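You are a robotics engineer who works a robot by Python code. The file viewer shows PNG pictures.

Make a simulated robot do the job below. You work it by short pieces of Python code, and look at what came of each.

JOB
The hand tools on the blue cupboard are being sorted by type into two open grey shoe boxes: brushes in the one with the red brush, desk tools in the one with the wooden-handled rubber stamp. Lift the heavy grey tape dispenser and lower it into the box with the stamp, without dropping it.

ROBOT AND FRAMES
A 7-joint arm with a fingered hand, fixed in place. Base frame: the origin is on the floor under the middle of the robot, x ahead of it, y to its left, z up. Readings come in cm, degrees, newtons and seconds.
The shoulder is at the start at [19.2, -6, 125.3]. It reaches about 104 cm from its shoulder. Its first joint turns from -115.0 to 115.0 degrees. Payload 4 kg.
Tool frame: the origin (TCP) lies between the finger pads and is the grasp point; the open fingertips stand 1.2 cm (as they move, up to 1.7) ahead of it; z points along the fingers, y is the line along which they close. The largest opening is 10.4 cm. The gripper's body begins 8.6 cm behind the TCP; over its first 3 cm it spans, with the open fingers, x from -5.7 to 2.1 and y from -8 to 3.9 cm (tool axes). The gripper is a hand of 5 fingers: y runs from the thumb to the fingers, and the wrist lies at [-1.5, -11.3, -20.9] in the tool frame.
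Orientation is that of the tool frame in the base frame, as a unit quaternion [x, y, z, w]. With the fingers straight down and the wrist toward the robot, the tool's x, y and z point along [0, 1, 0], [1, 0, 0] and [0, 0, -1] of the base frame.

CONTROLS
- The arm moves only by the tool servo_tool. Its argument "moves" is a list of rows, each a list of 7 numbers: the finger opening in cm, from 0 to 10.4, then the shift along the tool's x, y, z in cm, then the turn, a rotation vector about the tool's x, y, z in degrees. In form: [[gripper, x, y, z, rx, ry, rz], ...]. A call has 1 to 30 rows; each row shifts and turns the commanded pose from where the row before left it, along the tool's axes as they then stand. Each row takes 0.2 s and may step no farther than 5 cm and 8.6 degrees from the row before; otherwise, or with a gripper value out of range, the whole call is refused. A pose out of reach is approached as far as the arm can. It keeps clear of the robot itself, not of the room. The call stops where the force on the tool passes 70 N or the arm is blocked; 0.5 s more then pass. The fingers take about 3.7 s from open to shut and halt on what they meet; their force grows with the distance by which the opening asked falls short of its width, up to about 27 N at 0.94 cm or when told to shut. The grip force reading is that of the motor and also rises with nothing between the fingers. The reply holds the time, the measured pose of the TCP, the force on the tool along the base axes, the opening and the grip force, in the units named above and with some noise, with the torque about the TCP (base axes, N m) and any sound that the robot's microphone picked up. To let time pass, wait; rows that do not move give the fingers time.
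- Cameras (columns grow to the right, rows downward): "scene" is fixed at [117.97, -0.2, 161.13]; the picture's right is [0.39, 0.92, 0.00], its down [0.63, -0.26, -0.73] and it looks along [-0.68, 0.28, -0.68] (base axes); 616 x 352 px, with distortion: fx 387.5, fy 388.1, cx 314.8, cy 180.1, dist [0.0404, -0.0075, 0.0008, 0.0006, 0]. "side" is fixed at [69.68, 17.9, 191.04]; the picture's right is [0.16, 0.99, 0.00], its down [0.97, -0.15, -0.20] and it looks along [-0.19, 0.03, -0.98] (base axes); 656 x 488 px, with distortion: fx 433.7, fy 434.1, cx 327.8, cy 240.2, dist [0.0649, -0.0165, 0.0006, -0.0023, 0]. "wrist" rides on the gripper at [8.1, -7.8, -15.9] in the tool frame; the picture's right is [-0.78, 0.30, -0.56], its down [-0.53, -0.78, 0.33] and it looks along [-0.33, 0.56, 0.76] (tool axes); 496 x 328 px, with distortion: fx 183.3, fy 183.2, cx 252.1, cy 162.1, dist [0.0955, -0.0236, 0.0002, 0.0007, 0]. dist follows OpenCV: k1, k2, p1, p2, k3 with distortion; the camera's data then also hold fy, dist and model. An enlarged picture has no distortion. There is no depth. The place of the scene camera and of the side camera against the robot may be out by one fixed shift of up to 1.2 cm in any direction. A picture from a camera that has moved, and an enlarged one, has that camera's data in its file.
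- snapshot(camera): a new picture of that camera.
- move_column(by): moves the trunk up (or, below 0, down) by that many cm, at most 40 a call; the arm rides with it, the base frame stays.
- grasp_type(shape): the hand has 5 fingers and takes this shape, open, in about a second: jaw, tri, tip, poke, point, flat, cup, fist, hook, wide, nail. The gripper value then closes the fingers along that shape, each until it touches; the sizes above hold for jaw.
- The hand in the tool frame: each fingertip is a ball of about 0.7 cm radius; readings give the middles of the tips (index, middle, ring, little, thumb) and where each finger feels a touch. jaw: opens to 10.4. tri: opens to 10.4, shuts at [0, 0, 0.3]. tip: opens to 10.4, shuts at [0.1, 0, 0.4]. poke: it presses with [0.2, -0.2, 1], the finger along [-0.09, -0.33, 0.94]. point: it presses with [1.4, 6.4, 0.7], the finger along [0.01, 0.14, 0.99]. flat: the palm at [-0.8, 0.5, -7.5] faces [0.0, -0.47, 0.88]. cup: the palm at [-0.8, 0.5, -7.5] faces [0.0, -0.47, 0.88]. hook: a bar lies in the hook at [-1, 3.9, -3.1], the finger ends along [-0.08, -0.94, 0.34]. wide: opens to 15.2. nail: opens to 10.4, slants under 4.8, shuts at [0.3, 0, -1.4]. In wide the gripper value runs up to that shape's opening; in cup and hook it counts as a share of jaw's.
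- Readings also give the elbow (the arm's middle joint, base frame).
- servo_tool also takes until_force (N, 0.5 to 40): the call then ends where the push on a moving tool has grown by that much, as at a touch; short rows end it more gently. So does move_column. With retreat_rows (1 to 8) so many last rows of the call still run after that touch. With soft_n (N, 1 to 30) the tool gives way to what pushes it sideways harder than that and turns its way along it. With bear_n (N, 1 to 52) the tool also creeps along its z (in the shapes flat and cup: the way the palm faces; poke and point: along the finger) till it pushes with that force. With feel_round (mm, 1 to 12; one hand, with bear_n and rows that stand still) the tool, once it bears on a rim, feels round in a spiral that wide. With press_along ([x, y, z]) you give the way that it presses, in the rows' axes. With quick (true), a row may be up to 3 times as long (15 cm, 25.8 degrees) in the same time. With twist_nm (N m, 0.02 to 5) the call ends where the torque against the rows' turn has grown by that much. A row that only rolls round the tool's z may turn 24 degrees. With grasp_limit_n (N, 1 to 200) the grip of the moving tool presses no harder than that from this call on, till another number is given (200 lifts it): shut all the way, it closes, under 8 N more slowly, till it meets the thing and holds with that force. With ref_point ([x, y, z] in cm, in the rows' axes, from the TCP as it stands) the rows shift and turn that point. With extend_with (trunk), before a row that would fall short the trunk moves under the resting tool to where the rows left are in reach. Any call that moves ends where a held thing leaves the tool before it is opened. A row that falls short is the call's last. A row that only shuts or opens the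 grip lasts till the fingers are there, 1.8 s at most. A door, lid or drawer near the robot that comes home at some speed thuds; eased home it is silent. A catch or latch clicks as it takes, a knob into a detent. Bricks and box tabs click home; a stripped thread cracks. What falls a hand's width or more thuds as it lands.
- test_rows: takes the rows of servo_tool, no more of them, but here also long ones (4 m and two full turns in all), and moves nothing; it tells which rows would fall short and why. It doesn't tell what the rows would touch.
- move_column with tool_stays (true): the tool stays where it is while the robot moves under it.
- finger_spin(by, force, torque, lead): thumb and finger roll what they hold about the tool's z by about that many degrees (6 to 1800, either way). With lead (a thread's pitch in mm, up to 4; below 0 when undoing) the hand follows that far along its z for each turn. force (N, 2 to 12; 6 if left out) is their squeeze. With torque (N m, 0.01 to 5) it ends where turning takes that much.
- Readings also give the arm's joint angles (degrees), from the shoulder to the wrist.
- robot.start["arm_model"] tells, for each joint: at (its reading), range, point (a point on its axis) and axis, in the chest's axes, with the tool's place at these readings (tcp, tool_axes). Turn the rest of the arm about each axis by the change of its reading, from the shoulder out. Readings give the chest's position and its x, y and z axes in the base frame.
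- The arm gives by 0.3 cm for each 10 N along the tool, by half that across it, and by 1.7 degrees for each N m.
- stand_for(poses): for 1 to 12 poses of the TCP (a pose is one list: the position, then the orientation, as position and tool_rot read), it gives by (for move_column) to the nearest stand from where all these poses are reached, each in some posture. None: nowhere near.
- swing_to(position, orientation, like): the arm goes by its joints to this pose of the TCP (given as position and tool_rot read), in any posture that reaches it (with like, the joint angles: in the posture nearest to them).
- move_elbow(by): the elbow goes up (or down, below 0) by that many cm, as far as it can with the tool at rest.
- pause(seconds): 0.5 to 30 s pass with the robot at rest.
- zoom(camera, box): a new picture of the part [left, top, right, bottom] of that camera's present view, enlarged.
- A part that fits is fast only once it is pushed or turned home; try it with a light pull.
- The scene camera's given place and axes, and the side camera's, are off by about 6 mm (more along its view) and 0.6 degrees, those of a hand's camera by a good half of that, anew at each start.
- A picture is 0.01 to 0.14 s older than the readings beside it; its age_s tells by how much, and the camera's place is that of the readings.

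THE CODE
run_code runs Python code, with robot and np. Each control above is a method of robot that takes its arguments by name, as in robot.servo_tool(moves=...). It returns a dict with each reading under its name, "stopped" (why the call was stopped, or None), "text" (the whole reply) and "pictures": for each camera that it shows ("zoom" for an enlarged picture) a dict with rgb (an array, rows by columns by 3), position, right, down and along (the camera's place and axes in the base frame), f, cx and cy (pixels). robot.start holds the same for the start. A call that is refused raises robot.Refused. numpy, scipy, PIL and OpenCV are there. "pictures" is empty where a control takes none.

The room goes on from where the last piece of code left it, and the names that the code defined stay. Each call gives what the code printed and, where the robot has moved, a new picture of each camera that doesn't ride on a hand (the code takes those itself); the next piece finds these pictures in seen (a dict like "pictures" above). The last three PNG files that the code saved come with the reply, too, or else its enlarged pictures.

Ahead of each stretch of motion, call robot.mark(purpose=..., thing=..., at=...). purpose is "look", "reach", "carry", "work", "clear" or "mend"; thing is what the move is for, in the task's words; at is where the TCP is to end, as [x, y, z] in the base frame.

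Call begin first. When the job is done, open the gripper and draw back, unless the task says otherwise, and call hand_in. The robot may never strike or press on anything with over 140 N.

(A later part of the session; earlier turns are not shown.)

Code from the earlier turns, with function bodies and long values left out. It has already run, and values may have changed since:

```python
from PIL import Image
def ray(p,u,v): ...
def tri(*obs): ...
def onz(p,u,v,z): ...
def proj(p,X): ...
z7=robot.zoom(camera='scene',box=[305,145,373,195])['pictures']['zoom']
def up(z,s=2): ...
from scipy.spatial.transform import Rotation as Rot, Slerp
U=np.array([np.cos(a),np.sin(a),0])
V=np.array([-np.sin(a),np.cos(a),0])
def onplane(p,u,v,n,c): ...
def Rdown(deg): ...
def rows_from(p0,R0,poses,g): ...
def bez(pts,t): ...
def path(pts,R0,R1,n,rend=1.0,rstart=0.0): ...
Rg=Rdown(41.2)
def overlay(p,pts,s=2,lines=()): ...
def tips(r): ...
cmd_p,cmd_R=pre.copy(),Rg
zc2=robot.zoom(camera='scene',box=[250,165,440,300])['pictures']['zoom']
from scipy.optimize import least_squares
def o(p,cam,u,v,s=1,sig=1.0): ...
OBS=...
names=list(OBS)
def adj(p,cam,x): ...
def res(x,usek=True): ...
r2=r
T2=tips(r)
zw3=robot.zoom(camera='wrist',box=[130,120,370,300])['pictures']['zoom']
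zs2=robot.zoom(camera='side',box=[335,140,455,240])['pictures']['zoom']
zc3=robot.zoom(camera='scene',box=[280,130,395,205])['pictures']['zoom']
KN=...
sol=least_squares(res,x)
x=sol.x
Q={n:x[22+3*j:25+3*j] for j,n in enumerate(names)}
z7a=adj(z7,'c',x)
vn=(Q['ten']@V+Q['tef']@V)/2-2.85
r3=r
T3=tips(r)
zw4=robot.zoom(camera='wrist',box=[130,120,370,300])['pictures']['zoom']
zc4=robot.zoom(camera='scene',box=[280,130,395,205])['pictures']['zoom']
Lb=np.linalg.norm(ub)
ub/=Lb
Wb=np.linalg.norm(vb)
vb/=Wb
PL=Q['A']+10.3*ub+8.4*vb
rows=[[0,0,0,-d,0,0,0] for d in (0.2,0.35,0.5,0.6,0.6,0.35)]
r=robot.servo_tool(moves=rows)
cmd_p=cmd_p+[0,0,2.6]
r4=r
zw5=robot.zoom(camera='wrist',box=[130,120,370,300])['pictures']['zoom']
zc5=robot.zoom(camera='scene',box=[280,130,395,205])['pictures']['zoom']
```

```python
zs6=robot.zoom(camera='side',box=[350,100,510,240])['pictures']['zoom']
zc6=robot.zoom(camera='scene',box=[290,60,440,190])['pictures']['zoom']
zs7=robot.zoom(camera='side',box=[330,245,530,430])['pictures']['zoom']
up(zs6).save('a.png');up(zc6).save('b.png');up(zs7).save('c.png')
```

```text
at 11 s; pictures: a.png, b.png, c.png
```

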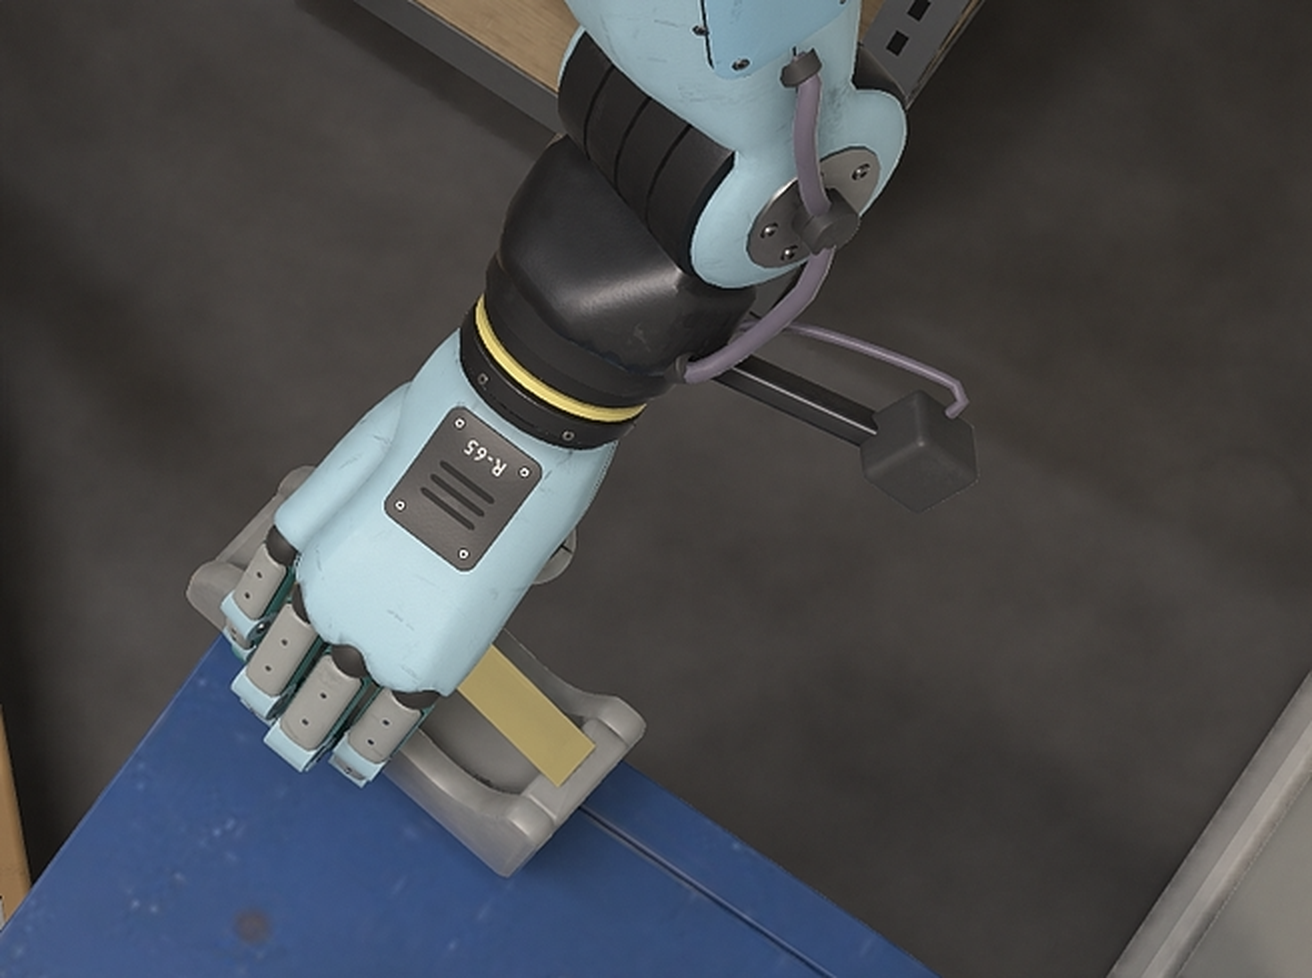

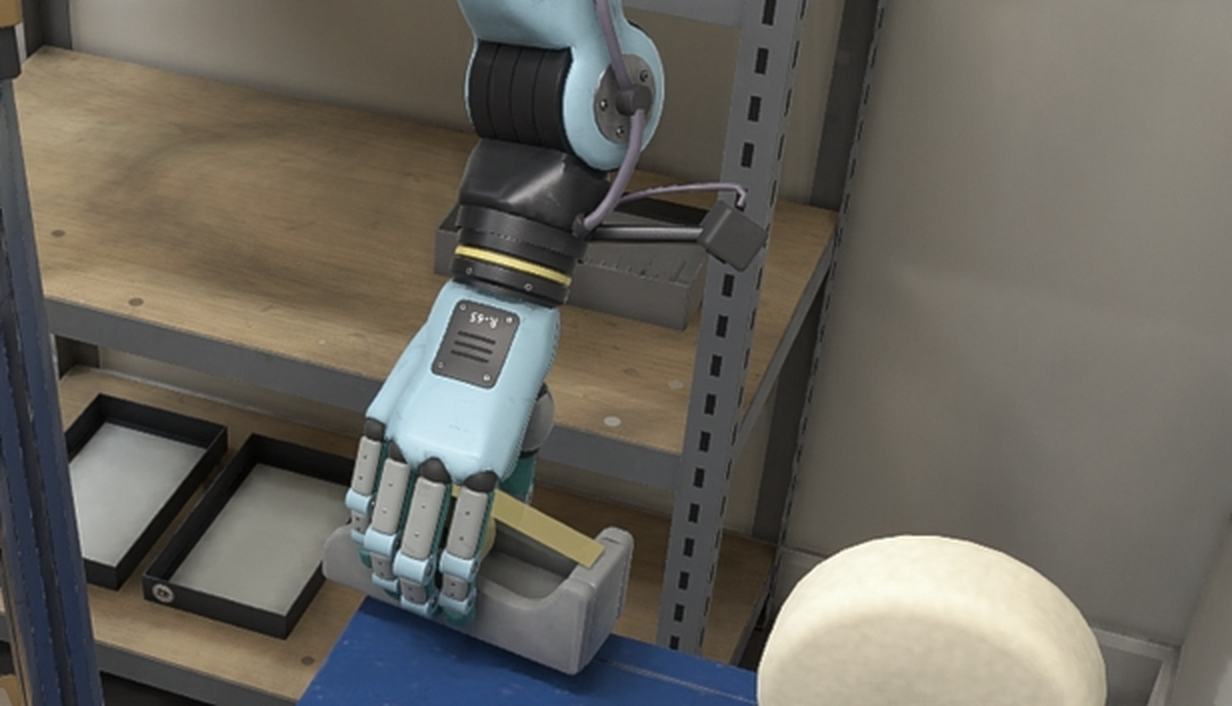

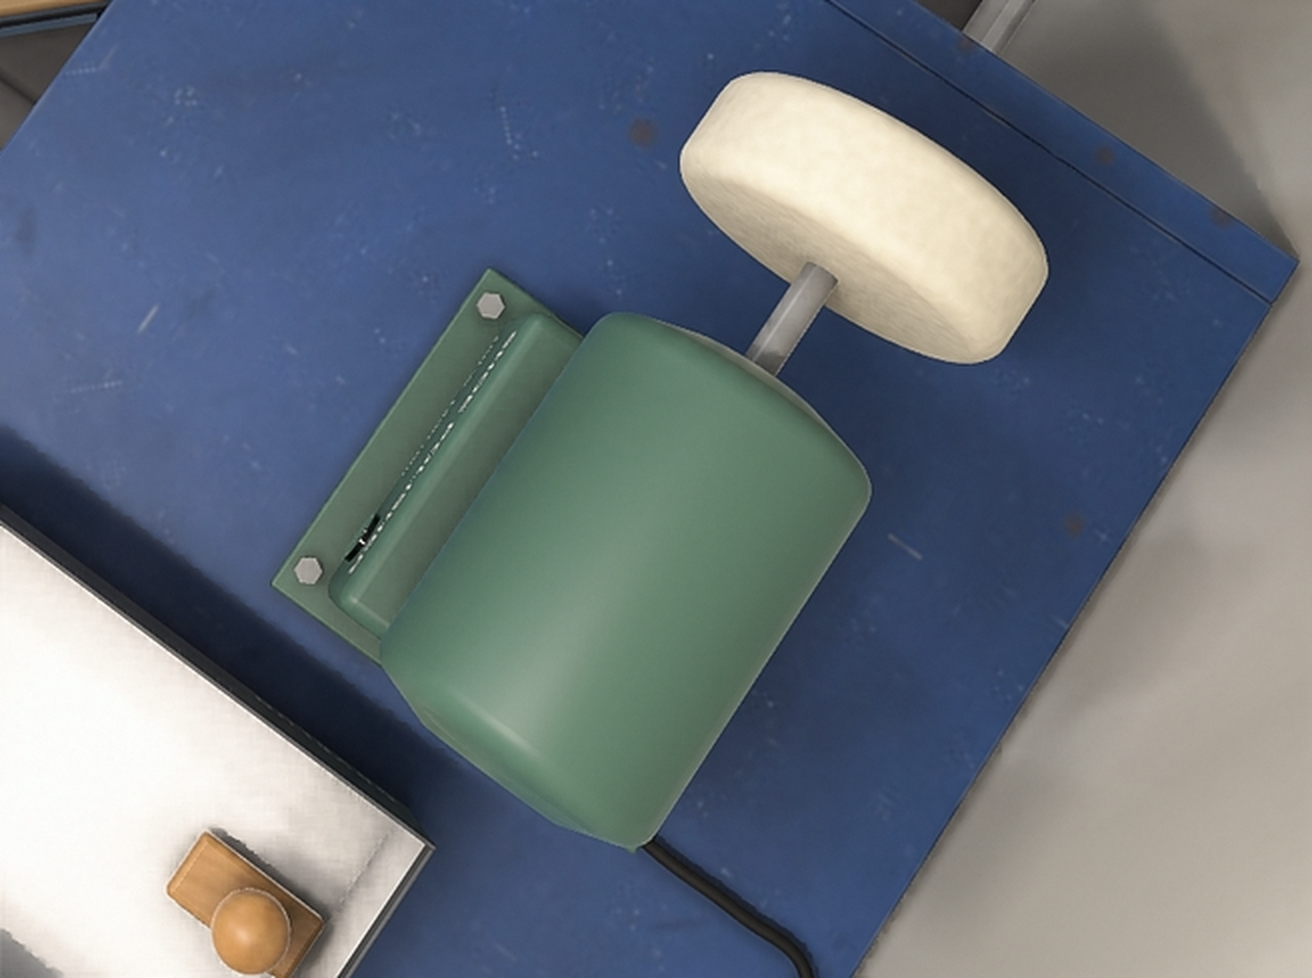

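```python
As=lambda p:adj(p,'s',x);Ac=lambda p:adj(p,'c',x)
R4=Rot.from_quat(r4['tool_rot']);p4=np.array(r4['position'])
cam,e=tri((As(zs6),920/2,452/2),(Ac(zc6),732/2,236/2));camT=R4.inv().apply(cam-p4);print('cam body',camT,e)
for n,a_,b_ in [('ten',(557,787),(591,568)),('tef',(596,746),(604,547)),('dbc',(507,877),(573,674))]:
    X,e=tri((As(zs6),a_[0]/2,a_[1]/2),(Ac(zc6),b_[0]/2,b_[1]/2));print(n,R4.inv().apply(X-p4).round(2),Rot.from_quat(r3['tool_rot']).inv().apply(Q[n]-r3['position']).round(2))
def bc(X): d=np.array(X)-Q['A'];return np.array([d@ub,d@vb,X[2]]).round(2)
sh,e=tri((As(zs7),821/2,275/2),(Ac(zc2),1010/2,157/2));print('shaft',bc(sh),e)
for uv in [(380,660),(597,322),(870,497),(648,845),(425,725),(682,165),(735,78),(1047,270),(990,360)]:
    print(uv,bc(onz(As(zs7),uv[0]/2,uv[1]/2,sh[2])))
print('start',bc(cmd_p),'PL',bc(PL))
```

```text
cam body [  8.4493888   -8.7556475  -16.96545802] [0.01, 0.01]
ten [ 6.38  1.03 -3.01] [ 6.3   0.91 -3.35]
tef [ 6.42 -0.84 -3.  ] [ 6.3  -0.97 -3.26]
dbc [6.8  2.96 2.29] [6.93 2.74 2.11]
shaft [ 26.34 -26.31  98.7 ] [0.0, 0.0]
(380, 660) [20.75 -4.48 98.7 ]
(597, 322) [ 20.34 -19.72  98.7 ]
(870, 497) [ 32.38 -20.33  98.7 ]
(648, 845) [32.51 -4.89 98.7 ]
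(425, 725) [23.45 -3.55 98.7 ]
(682, 165) [ 19.64 -26.73  98.7 ]
(735, 78) [ 19.44 -30.82  98.7 ]
(1047, 270) [ 33.28 -31.59  98.7 ]
(990, 360) [ 33.33 -27.37  98.7 ]
start [  2.84 -39.07  89.95] PL [10.31  8.41  0.  ]
at 11 s; pictures: none, as the robot has not moved
```

```python
PL=Q['A']+10.3*ub+8.3*vb;PL[2]=0
Rb=Rdown(46)
tgt=PL+[0,0,99]
d=PL-cmd_p;d[2]=0
ps=path([cmd_p,cmd_p+0.08*d+[0,0,12],PL-0.3*d+[0,0,103],PL+[0,0,106],tgt],Rg,Rb,24,0.9)
print(np.array([bc(p) for p,_ in ps]))
rows=rows_from(cmd_p,cmd_R,ps,0)
t=robot.test_rows(moves=rows)['text'];print(t)
assert 'every row is in reach' in t
assert all(p[2]>100 for p,_ in ps if -7<bc(p)[1]<6)
robot.mark(purpose='carry',thing='grey tape dispenser',at=[float(PL[0]),float(PL[1]),87.7])
r=robot.servo_tool(moves=rows);print(r['text'])
cmd_p,cmd_R=tgt.copy(),Rb;r5=r;T5=tips(r)
w5=robot.snapshot(camera='wrist')['pictures']['wrist']
Cc=Q['B']+Q['D']-Q['A'];rim=[(Q['A'],Q['B']),(Q['B'],Cc),(Cc,Q['D']),(Q['D'],Q['A'])]
overlay(adj(w5,'w',x),[Q['knob']],3,rim).save('a.png')
zs8=robot.zoom(camera='side',box=[215,300,425,488])['pictures']['zoom']
zc8=robot.zoom(camera='scene',box=[195,200,415,352])['pictures']['zoom']
overlay(As(zs8),T5).save('b.png');overlay(Ac(zc8),T5).save('c.png')
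```

```text
[[  2.85 -38.98  90.21]
 [  2.9  -38.68  90.93]
 [  2.99 -38.06  92.02]
 [  3.16 -37.02  93.32]
 [  3.4  -35.52  94.69]
 [  3.7  -33.57  96.01]
 [  4.07 -31.24  97.24]
 [  4.49 -28.61  98.35]
 [  4.94 -25.73  99.34]
 [  5.42 -22.67 100.21]
 [  5.92 -19.48 100.96]
 [  6.44 -16.23 101.6 ]
 [  6.95 -12.95 102.14]
 [  7.47  -9.71 102.56]
 [  7.97  -6.54 102.88]
 [  8.44  -3.51 103.07]
 [  8.89  -0.66 103.13]
 [  9.31   1.97 103.02]
 [  9.67   4.29 102.7 ]
 [  9.98   6.22 102.09]
 [ 10.19   7.56 101.13]
 [ 10.29   8.17 100.05]
 [ 10.31   8.3   99.27]
 [ 10.31   8.31  99.  ]]
every row is in reach
fingertips at the last pose, as now bent (base frame): [[83.7, 7.5, 98.6], [82.6, 6.4, 98.6], [81.4, 5.3, 99.0], [80.3, 4.2, 100.3], [78.7, 11.9, 98.7]]
time_s: 16.4
position: [81.16, 9.49, 99.01]
tool_rot: [0.921, 0.389, 0.001, -0.002]
wrist_force: [-0.2, 0.1, -6.6]
torque: [0.0, 0.01, -0.01]
width: 4.48
gripper_force: 26.4
shape: jaw
fingertips: [[0.56, 3.23, 0.42], [-1.11, 3.29, 0.41], [-2.63, 3.29, -0.01], [-4.34, 3.19, -1.2], [0.0, -3.43, 0.34]]
touch: [[0.56, 2.87, 0.44], [-1.08, 2.85, 0.4], [-2.63, 2.78, 0.02], [-4.35, 2.62, -1.17], [-0.09, -2.96, 0.37]]
joint angles: [-37.6, 50.7, -20.4, 100.7, -49.2, 25.1, 114.6]
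elbow: [47.82, 14.51, 149.09]
joints allow a turn about the tool's z of: [140.0, -360.0]
trunk travel left (down, up): [-78.8, 12.2]
chest position: [19.34, 0.06, 125.44]
chest axes: [[1.0, 0.0, -0.0011], [0.0, 1.0, -0.0004], [0.0011, 0.0004, 1.0]]
at 16 s; pictures: scene, side, a.png, b.png, c.png
```

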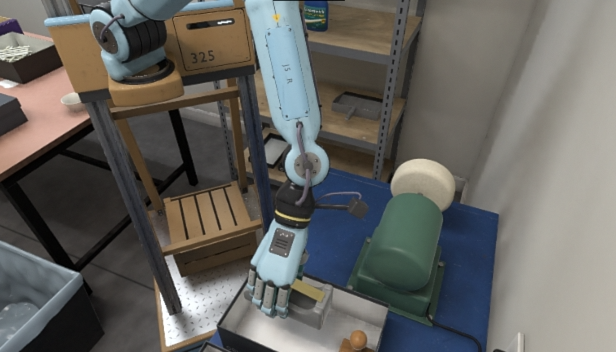

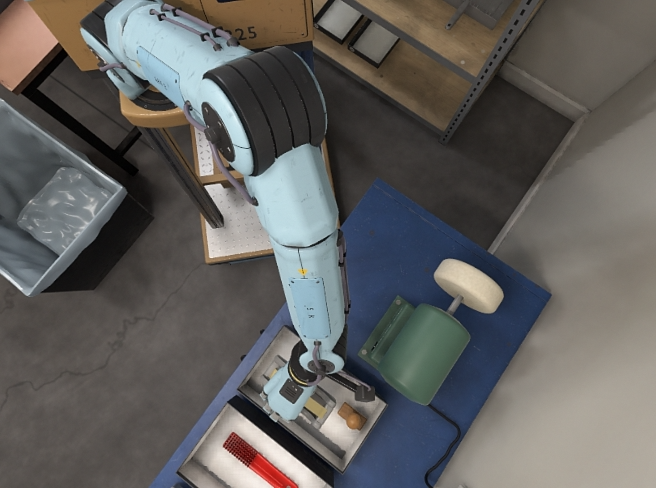

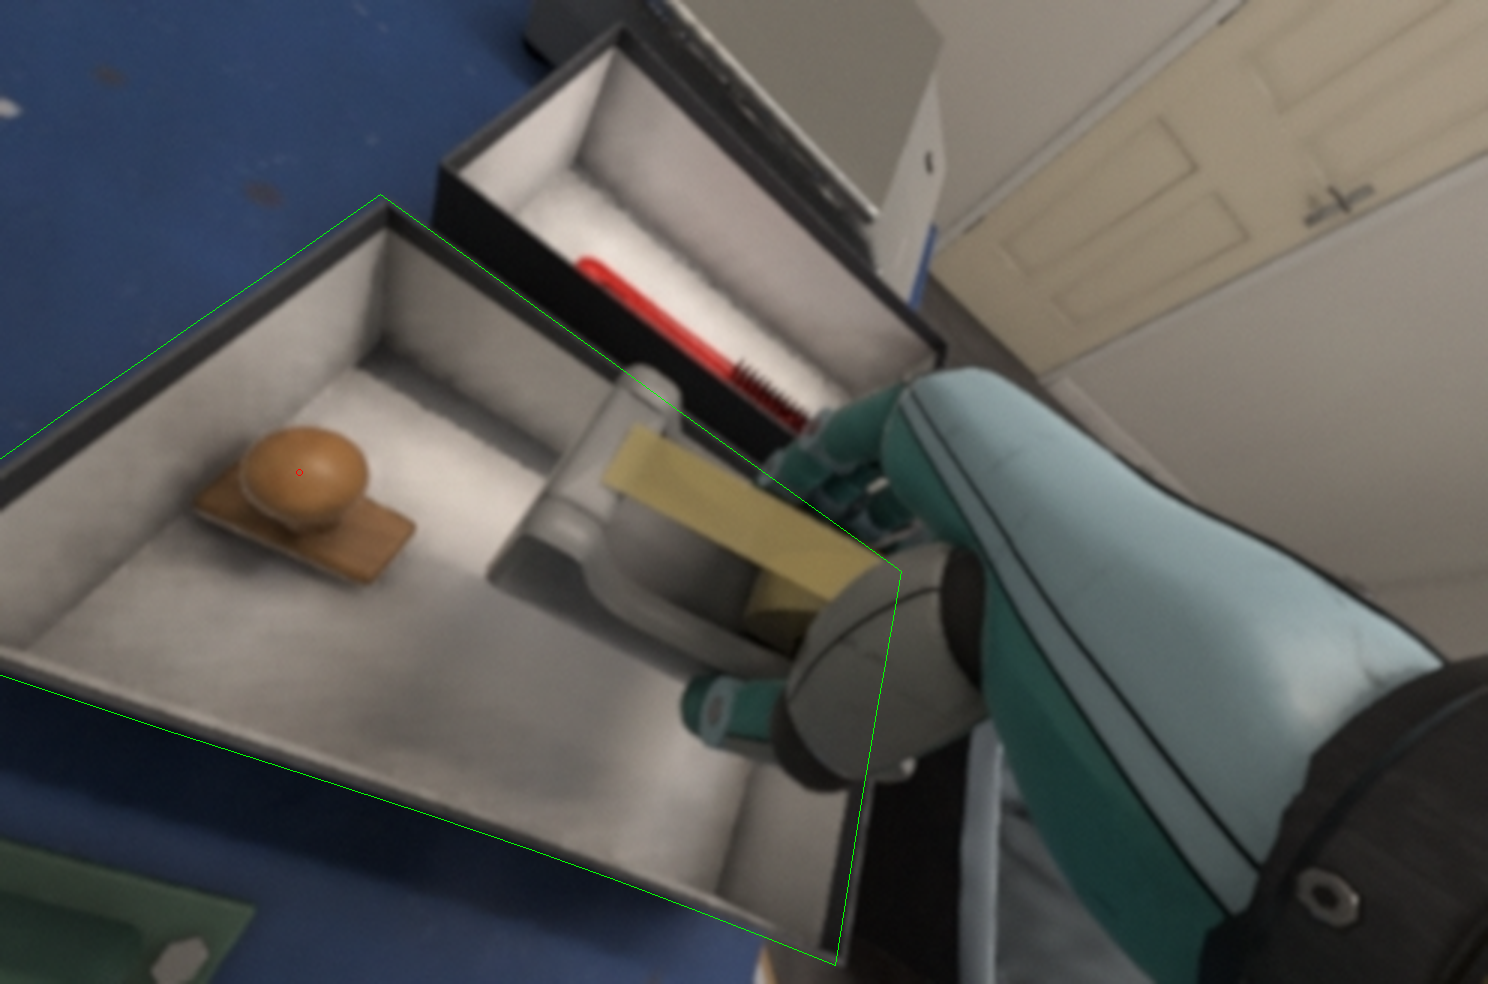

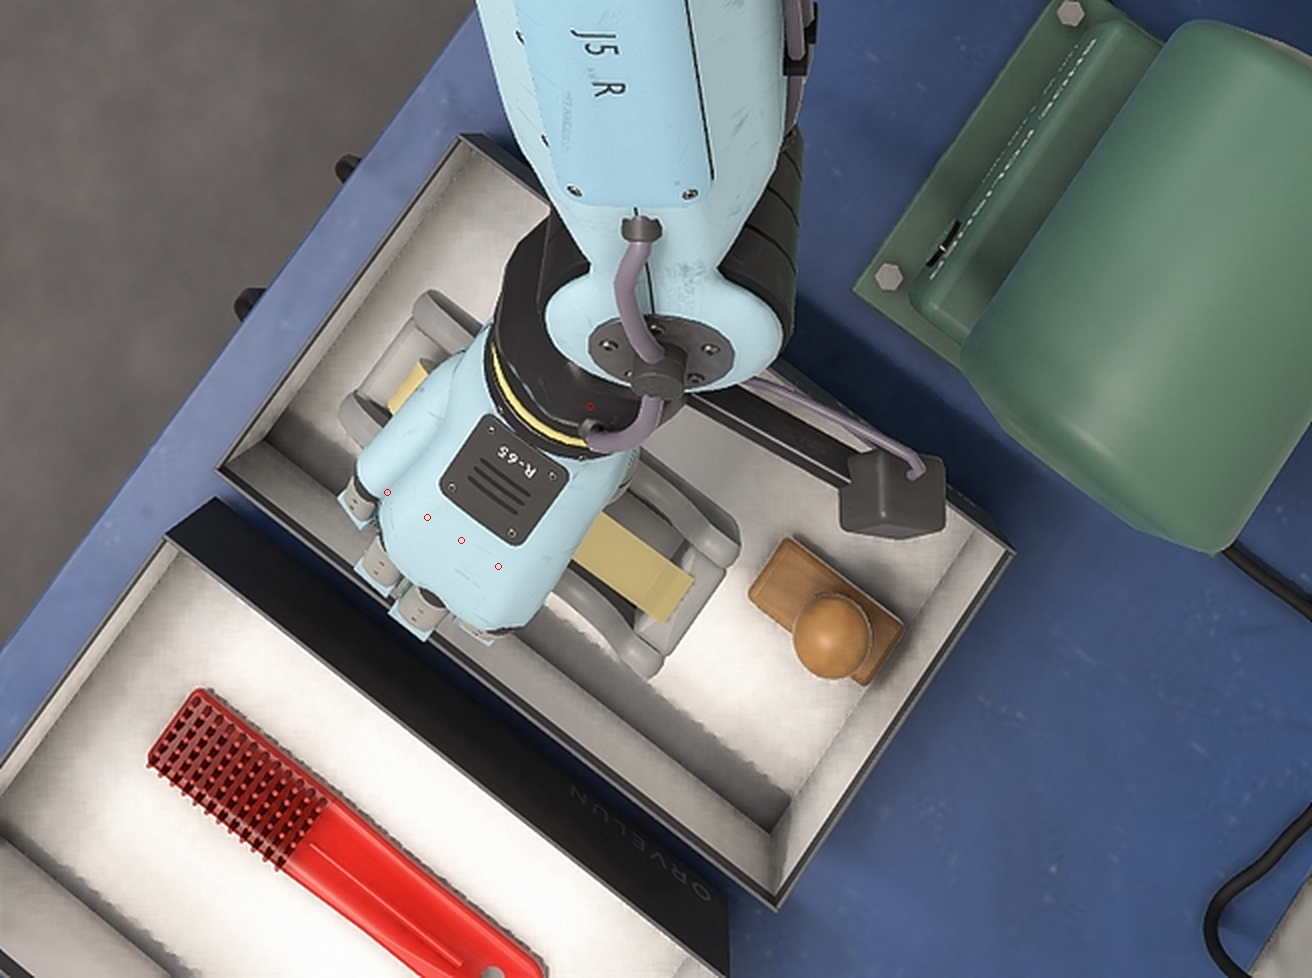

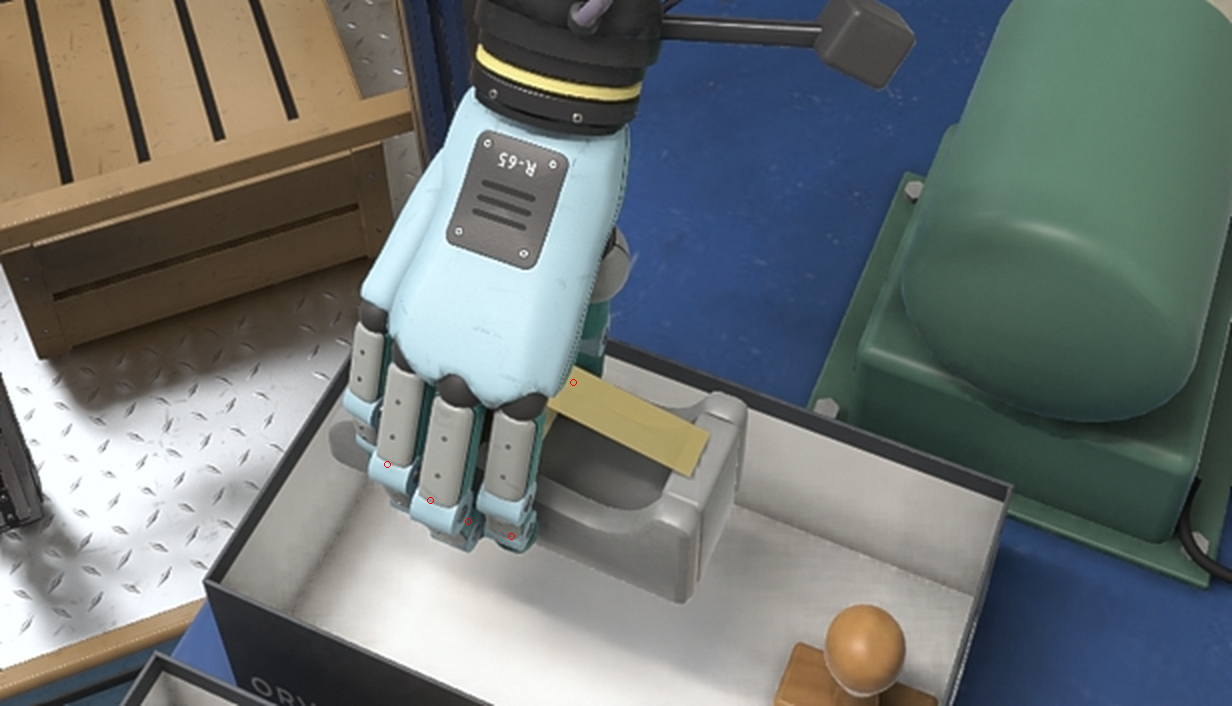

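```python
R5=Rot.from_quat(r5['tool_rot']);p5=np.array(r5['position'])
for n,a_,b_ in [('knuckle',(408,627),(434,523)),('ten',(667,623),(692,477)),('tef',(695,580),(710,435)),('cam',(892,495),(865,42))]:
    X,e=tri((As(zs8),a_[0]/2,a_[1]/2),(Ac(zc8),b_[0]/2,b_[1]/2));print(n,R5.inv().apply(X-p5).round(2),bc(X),e)
Aw=lambda p:adj(p,'w',x)
print('tcp',bc(p5))
print('C',bc(onz(Aw(w5),387/3-.33,200/3-.33,94.65)),'A',bc(onz(Aw(w5),843/3-.33,968/3-.33,94.65)))
print('stamp',bc(onz(Aw(w5),415/3,525/3,87.3)),bc(onz(Aw(w5),368/3,578/3,87.3)))
```

```text
knuckle [-0.82  5.84 -3.86] [  9.55  14.19 102.85] [0.07, 0.07]
ten [ 6.54  0.55 -3.24] [ 16.86   8.82 102.27] [0.0, 0.0]
tef [ 6.51 -1.21 -3.25] [ 16.81   7.06 102.29] [0.01, 0.01]
cam [  8.72  -8.78 -17.02] [ 18.88  -0.49 116.09] [0.06, 0.06]
tcp [10.32  8.33 99.01]
C [26.72 15.99 94.65] A [-3.500e-01  1.000e-02  9.465e+01]
stamp [20.26  8.49 87.3 ] [20.33  5.9  87.3 ]
at 16 s; pictures: none, as the robot has not moved
```

```python
PL=Q['A']+10.1*ub+7.9*vb;PL[2]=0
tgt=PL+[0,0,88.9]
robot.mark(purpose='carry',thing='grey tape dispenser',at=[float(PL[0]),float(PL[1]),87.7])
rows=rows_from(cmd_p,cmd_R,path([cmd_p,PL+[0,0,97],tgt],Rb,Rb,9),0)
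r=robot.servo_tool(moves=rows);print(r['text'])
cmd_p=tgt.copy()
if r['stopped'] is None and r['wrist_force'][2]<-4.5:
    r=robot.servo_tool(moves=[[0,0,0,0.2,0,0,0]]*11,until_force=4);print(r['text'])
r6=r
w6=robot.snapshot(camera='wrist')['pictures']['wrist'];up(w6,2).save('a.png')
zc9=robot.zoom(camera='scene',box=[195,200,415,352])['pictures']['zoom'];up(zc9).save('b.png')
```

```text
time_s: 18.7
position: [80.54, 9.59, 89.04]
tool_rot: [0.92, 0.392, -0.001, -0.002]
wrist_force: [0.5, 0.4, -7.2]
torque: [0.0, -0.02, 0.0]
width: 4.48
gripper_force: 26.6
shape: jaw
fingertips: [[0.56, 3.23, 0.42], [-1.11, 3.29, 0.41], [-2.63, 3.29, -0.01], [-4.34, 3.19, -1.2], [0.0, -3.43, 0.34]]
touch: [[0.66, 2.79, 0.4], [-1.06, 2.78, 0.39], [-2.73, 2.75, -0.02], [-4.3, 2.68, -1.16], [-0.01, -2.94, 0.22]]
joint angles: [-41.3, 63.1, -24.9, 97.9, -51.3, 17.2, 124.1]
elbow: [49.7, 18.81, 141.12]
joints allow a turn about the tool's z of: [130.0, -360.0]
trunk travel left (down, up): [-78.8, 12.2]
chest position: [19.34, 0.07, 125.41]
chest axes: [[1.0, 0.0, -0.0012], [0.0, 1.0, -0.0004], [0.0012, 0.0004, 1.0]]
time_s: 21.1
position: [80.6, 9.69, 87.77]
tool_rot: [0.92, 0.392, 0.0, -0.003]
wrist_force: [0.9, -0.1, -4.5]
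torque: [0.05, -0.01, 0.0]
width: 4.48
gripper_force: 26.4
shape: jaw
fingertips: [[0.56, 3.23, 0.42], [-1.11, 3.29, 0.41], [-2.63, 3.29, -0.01], [-4.29, 3.07, -1.26], [0.0, -3.43, 0.34]]
touch: [[0.63, 2.8, 0.46], [-1.09, 2.75, 0.41], [-2.7, 2.78, -0.03], [-4.34, 2.69, -1.18], [-0.01, -2.97, 0.29]]
joint angles: [-41.6, 64.9, -25.5, 97.2, -50.9, 16.1, 124.7]
elbow: [50.08, 19.21, 139.93]
joints allow a turn about the tool's z of: [130.0, -310.0]
trunk travel left (down, up): [-78.9, 12.1]
chest position: [19.34, 0.07, 125.41]
chest axes: [[1.0, 0.0, -0.0011], [0.0, 1.0, -0.0004], [0.0011, 0.0004, 1.0]]
stopped in row 9: the force on the tool changed by as much as was asked; the commanded pose now lies on the row's line, as far along as the tool got
at 21 s; pictures: scene, side, a.png, b.png
```

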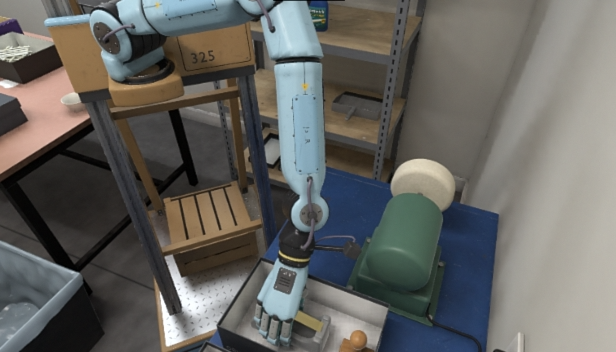

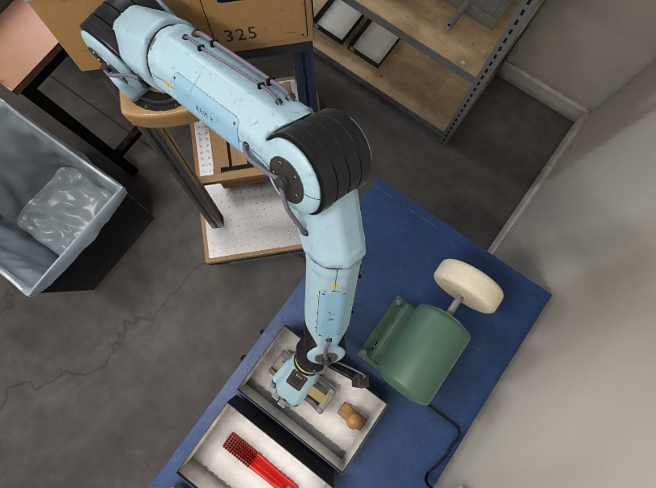

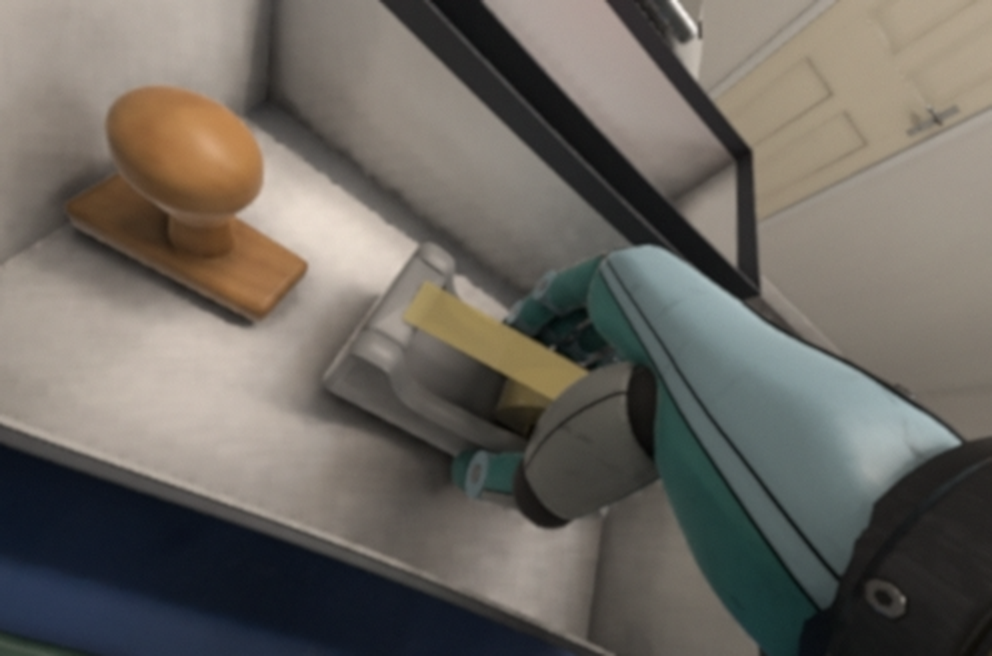

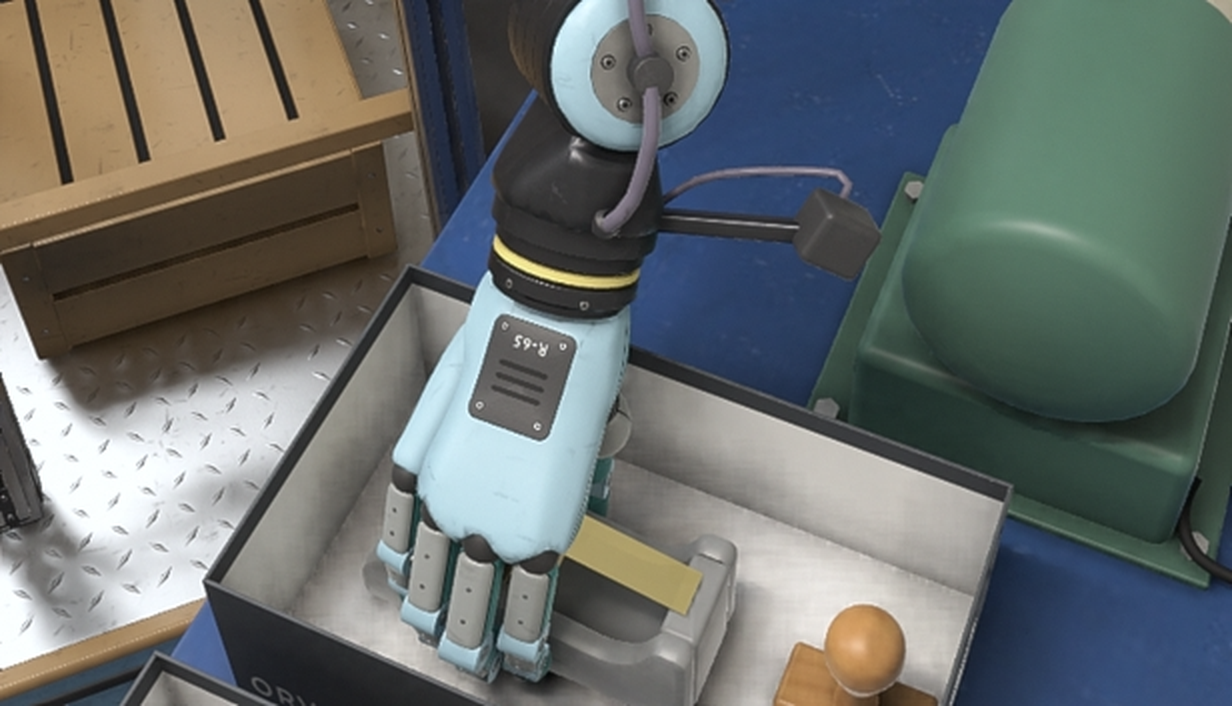

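```python
r=robot.servo_tool(moves=[[0,0,0,0.2,0,0,0]]);print(r['position'],r['wrist_force'],r['torque'])
robot.mark(purpose='clear',thing='grey tape dispenser',at=[float(PL[0]-2),float(PL[1]+2),112.0])
if r['wrist_force'][2]>-3:
    r=robot.servo_tool(moves=[[7.8,0,0,0,0,0,0]]);print(r['text'])
w7=robot.snapshot(camera='wrist')['pictures']['wrist'];up(w7,2).save('a.png')
```

```text
[80.6, 9.68, 87.73] [0.2, 0.2, 0.8] [0.14, 0.03, 0.0]
time_s: 24.0
position: [80.58, 9.74, 87.7]
tool_rot: [0.92, 0.392, -0.001, -0.002]
wrist_force: [0.6, -1.3, 0.1]
mean force: [0.31, 0.07, -0.74]
torque: [-0.01, -0.01, 0.03]
width: 8.08
gripper_force: 0.0
shape: jaw
fingertips: [[0.68, 4.59, 0.51], [-1.11, 4.66, 0.54], [-2.76, 4.68, -0.01], [-4.29, 4.62, -1.5], [-0.02, -4.79, 0.33]]
joint angles: [-41.8, 65.0, -25.7, 97.3, -50.8, 16.1, 124.8]
elbow: [50.1, 19.26, 139.91]
joints allow a turn about the tool's z of: [130.0, -320.0]
trunk travel left (down, up): [-78.9, 12.1]
chest position: [19.32, 0.07, 125.42]
chest axes: [[1.0, 0.0, -0.0009], [0.0, 1.0, -0.0004], [0.0009, 0.0004, 1.0]]
at 24 s; pictures: scene, side, a.png
```

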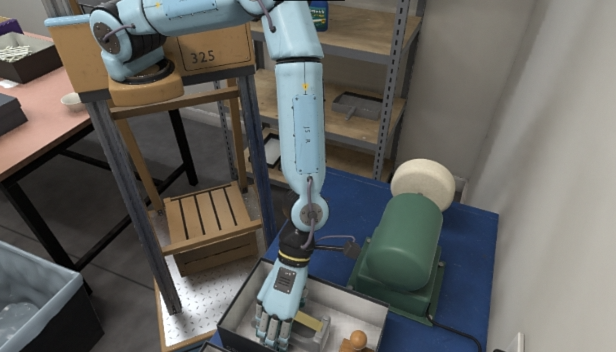

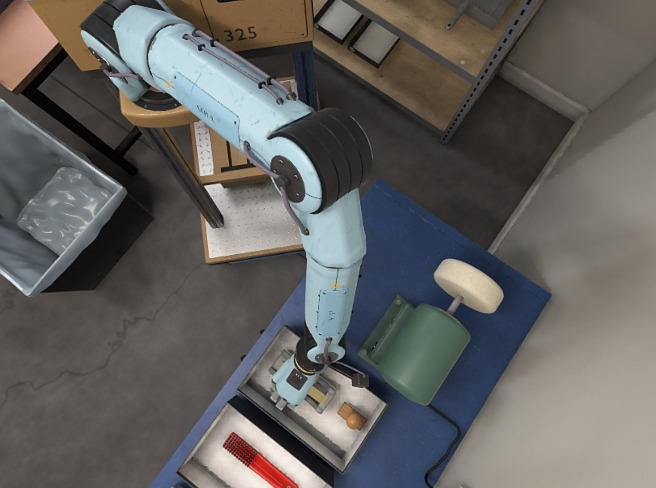

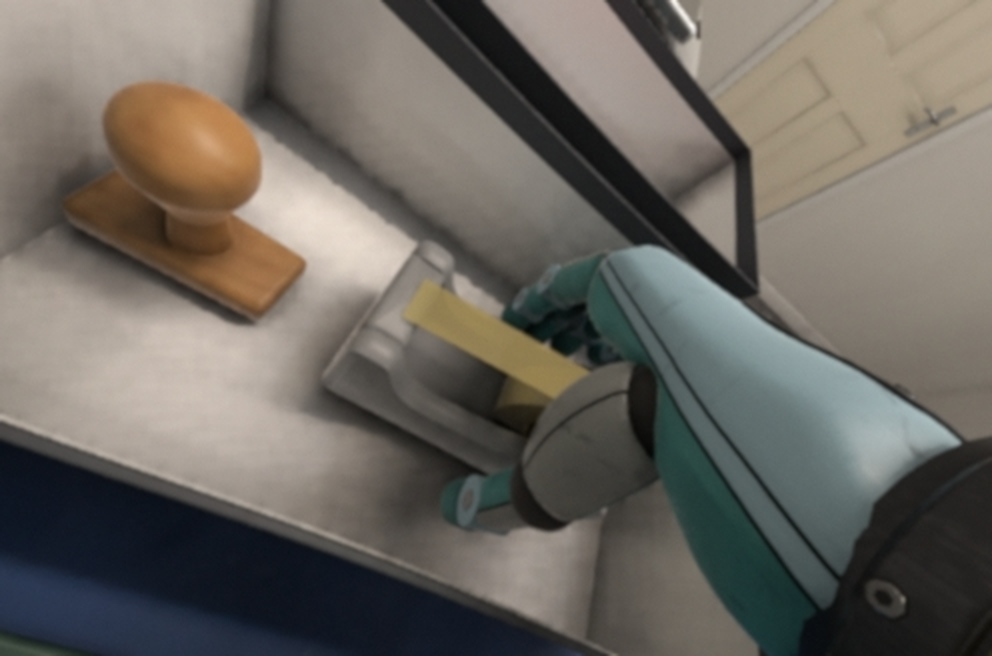

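```python
cmd_p=PL+[0,0,87.6]
tgt=PL-7*ub-5*vb+[0,0,113]
ps=path([cmd_p,PL+[0,0,98],PL+[0,0,103],PL+[0,0,107],PL+[0,0,110],tgt],Rb,Rb,13)
g=[8.0 if p[2]<100 else 10.4 for p,_ in ps]
g=[7.8 if v==8.0 else v for v in g]
print(np.array([bc(p) for p,_ in ps]))
rows=rows_from(cmd_p,cmd_R,ps,g)
t=robot.test_rows(moves=rows)['text'];print(t)
assert 'every row is in reach' in t
robot.mark(purpose='clear',thing='grey tape dispenser',at=[float(v) for v in tgt])
r=robot.servo_tool(moves=rows);print(r['text'])
za=robot.zoom(camera='side',box=[215,310,415,488])['pictures']['zoom']
zb=robot.zoom(camera='scene',box=[195,240,415,352])['pictures']['zoom']
w8=robot.snapshot(camera='wrist')['pictures']['wrist']
Image.fromarray(za['rgb']).save('a.png');Image.fromarray(zb['rgb']).save('b.png');up(w8,2).save('c.png')
```

```text
[[ 10.11   7.91  88.1 ]
 [ 10.11   7.91  89.49]
 [ 10.11   7.91  91.61]
 [ 10.11   7.91  94.29]
 [ 10.1    7.91  97.38]
 [ 10.07   7.88 100.71]
 [  9.91   7.77 104.12]
 [  9.3    7.33 107.35]
 [  7.87   6.31 109.86]
 [  6.09   5.04 111.41]
 [  4.54   3.93 112.33]
 [  3.49   3.18 112.83]
 [  3.1    2.9  113.  ]]
every row is in reach
fingertips at the last pose, as now bent (base frame): [[75.8, 5.3, 112.5], [74.7, 4.0, 112.4], [73.5, 2.8, 112.9], [72.4, 1.8, 114.3], [68.7, 11.4, 112.6]]
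time_s: 27.0
position: [72.25, 8.14, 113.0]
tool_rot: [0.92, 0.392, 0.0, -0.002]
wrist_force: [0.0, 0.5, 0.3]
torque: [-0.01, -0.02, -0.02]
width: 9.55
gripper_force: 0.0
shape: jaw
fingertips: [[0.61, 5.69, 0.33], [-1.07, 5.96, 0.41], [-2.79, 6.05, 0.03], [-4.32, 5.72, -1.87], [0.0, -5.98, 0.13]]
joint angles: [-42.1, 27.9, -20.8, 116.3, -49.7, 32.7, 110.2]
elbow: [37.24, 8.36, 161.04]
joints allow a turn about the tool's z of: [160.0, -360.0]
trunk travel left (down, up): [-78.9, 12.1]
chest position: [19.29, 0.04, 125.47]
chest axes: [[1.0, 0.0, -0.0008], [0.0, 1.0, -0.0002], [0.0008, 0.0002, 1.0]]
at 29 s; pictures: scene, side, a.png, b.png, c.png
```

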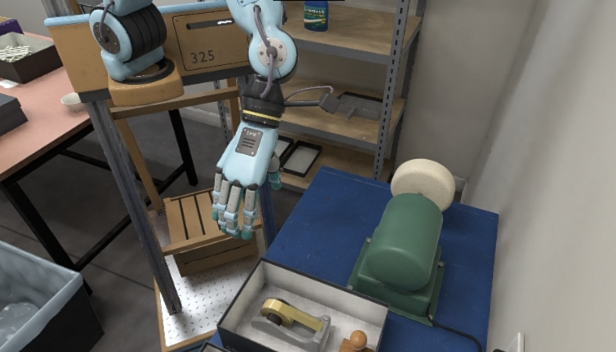

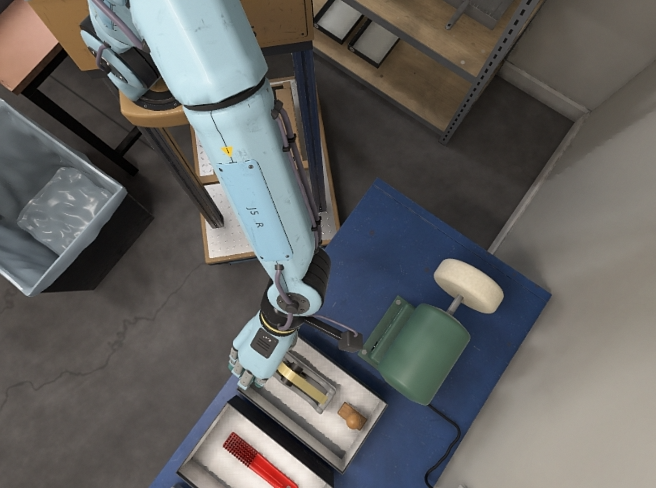

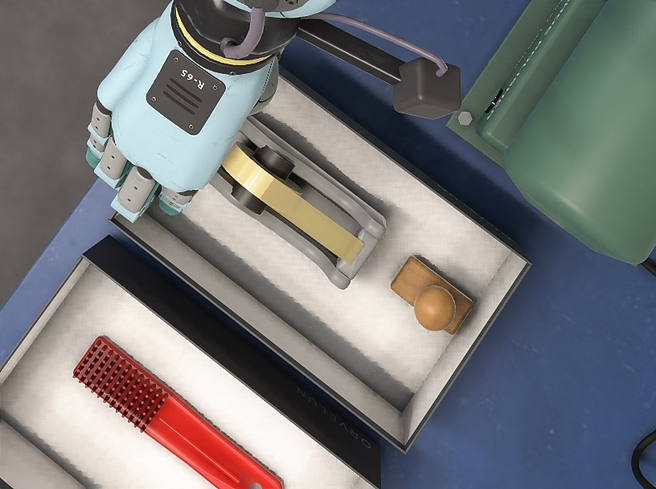

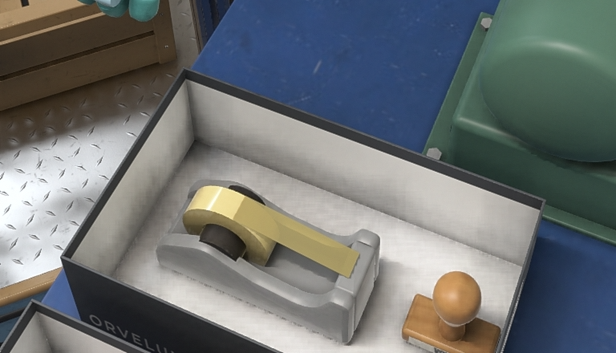

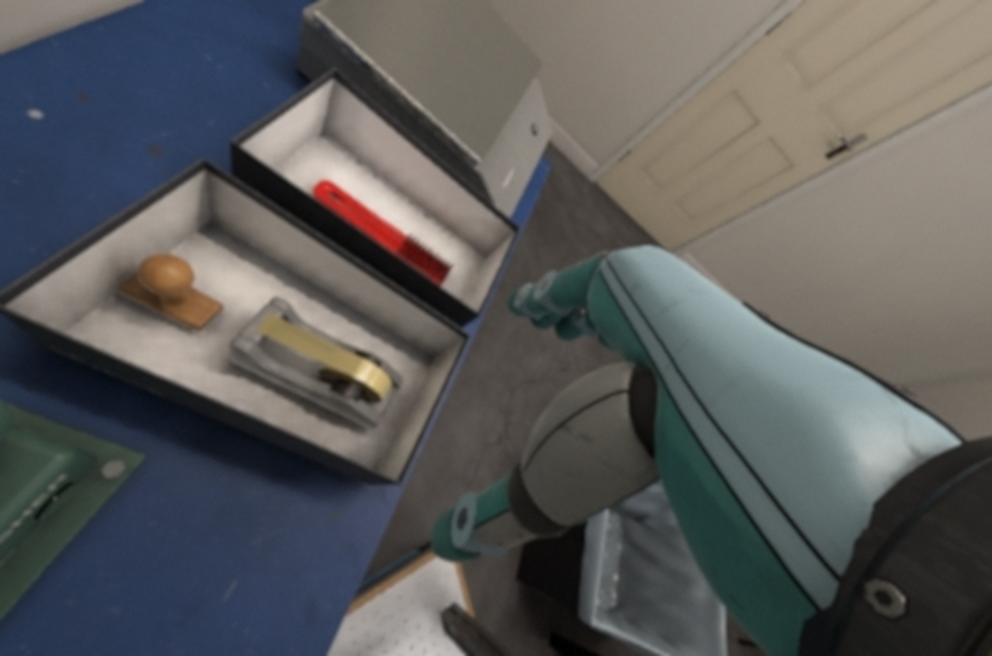

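Request:
hand_in()

```text
Handed in.
```

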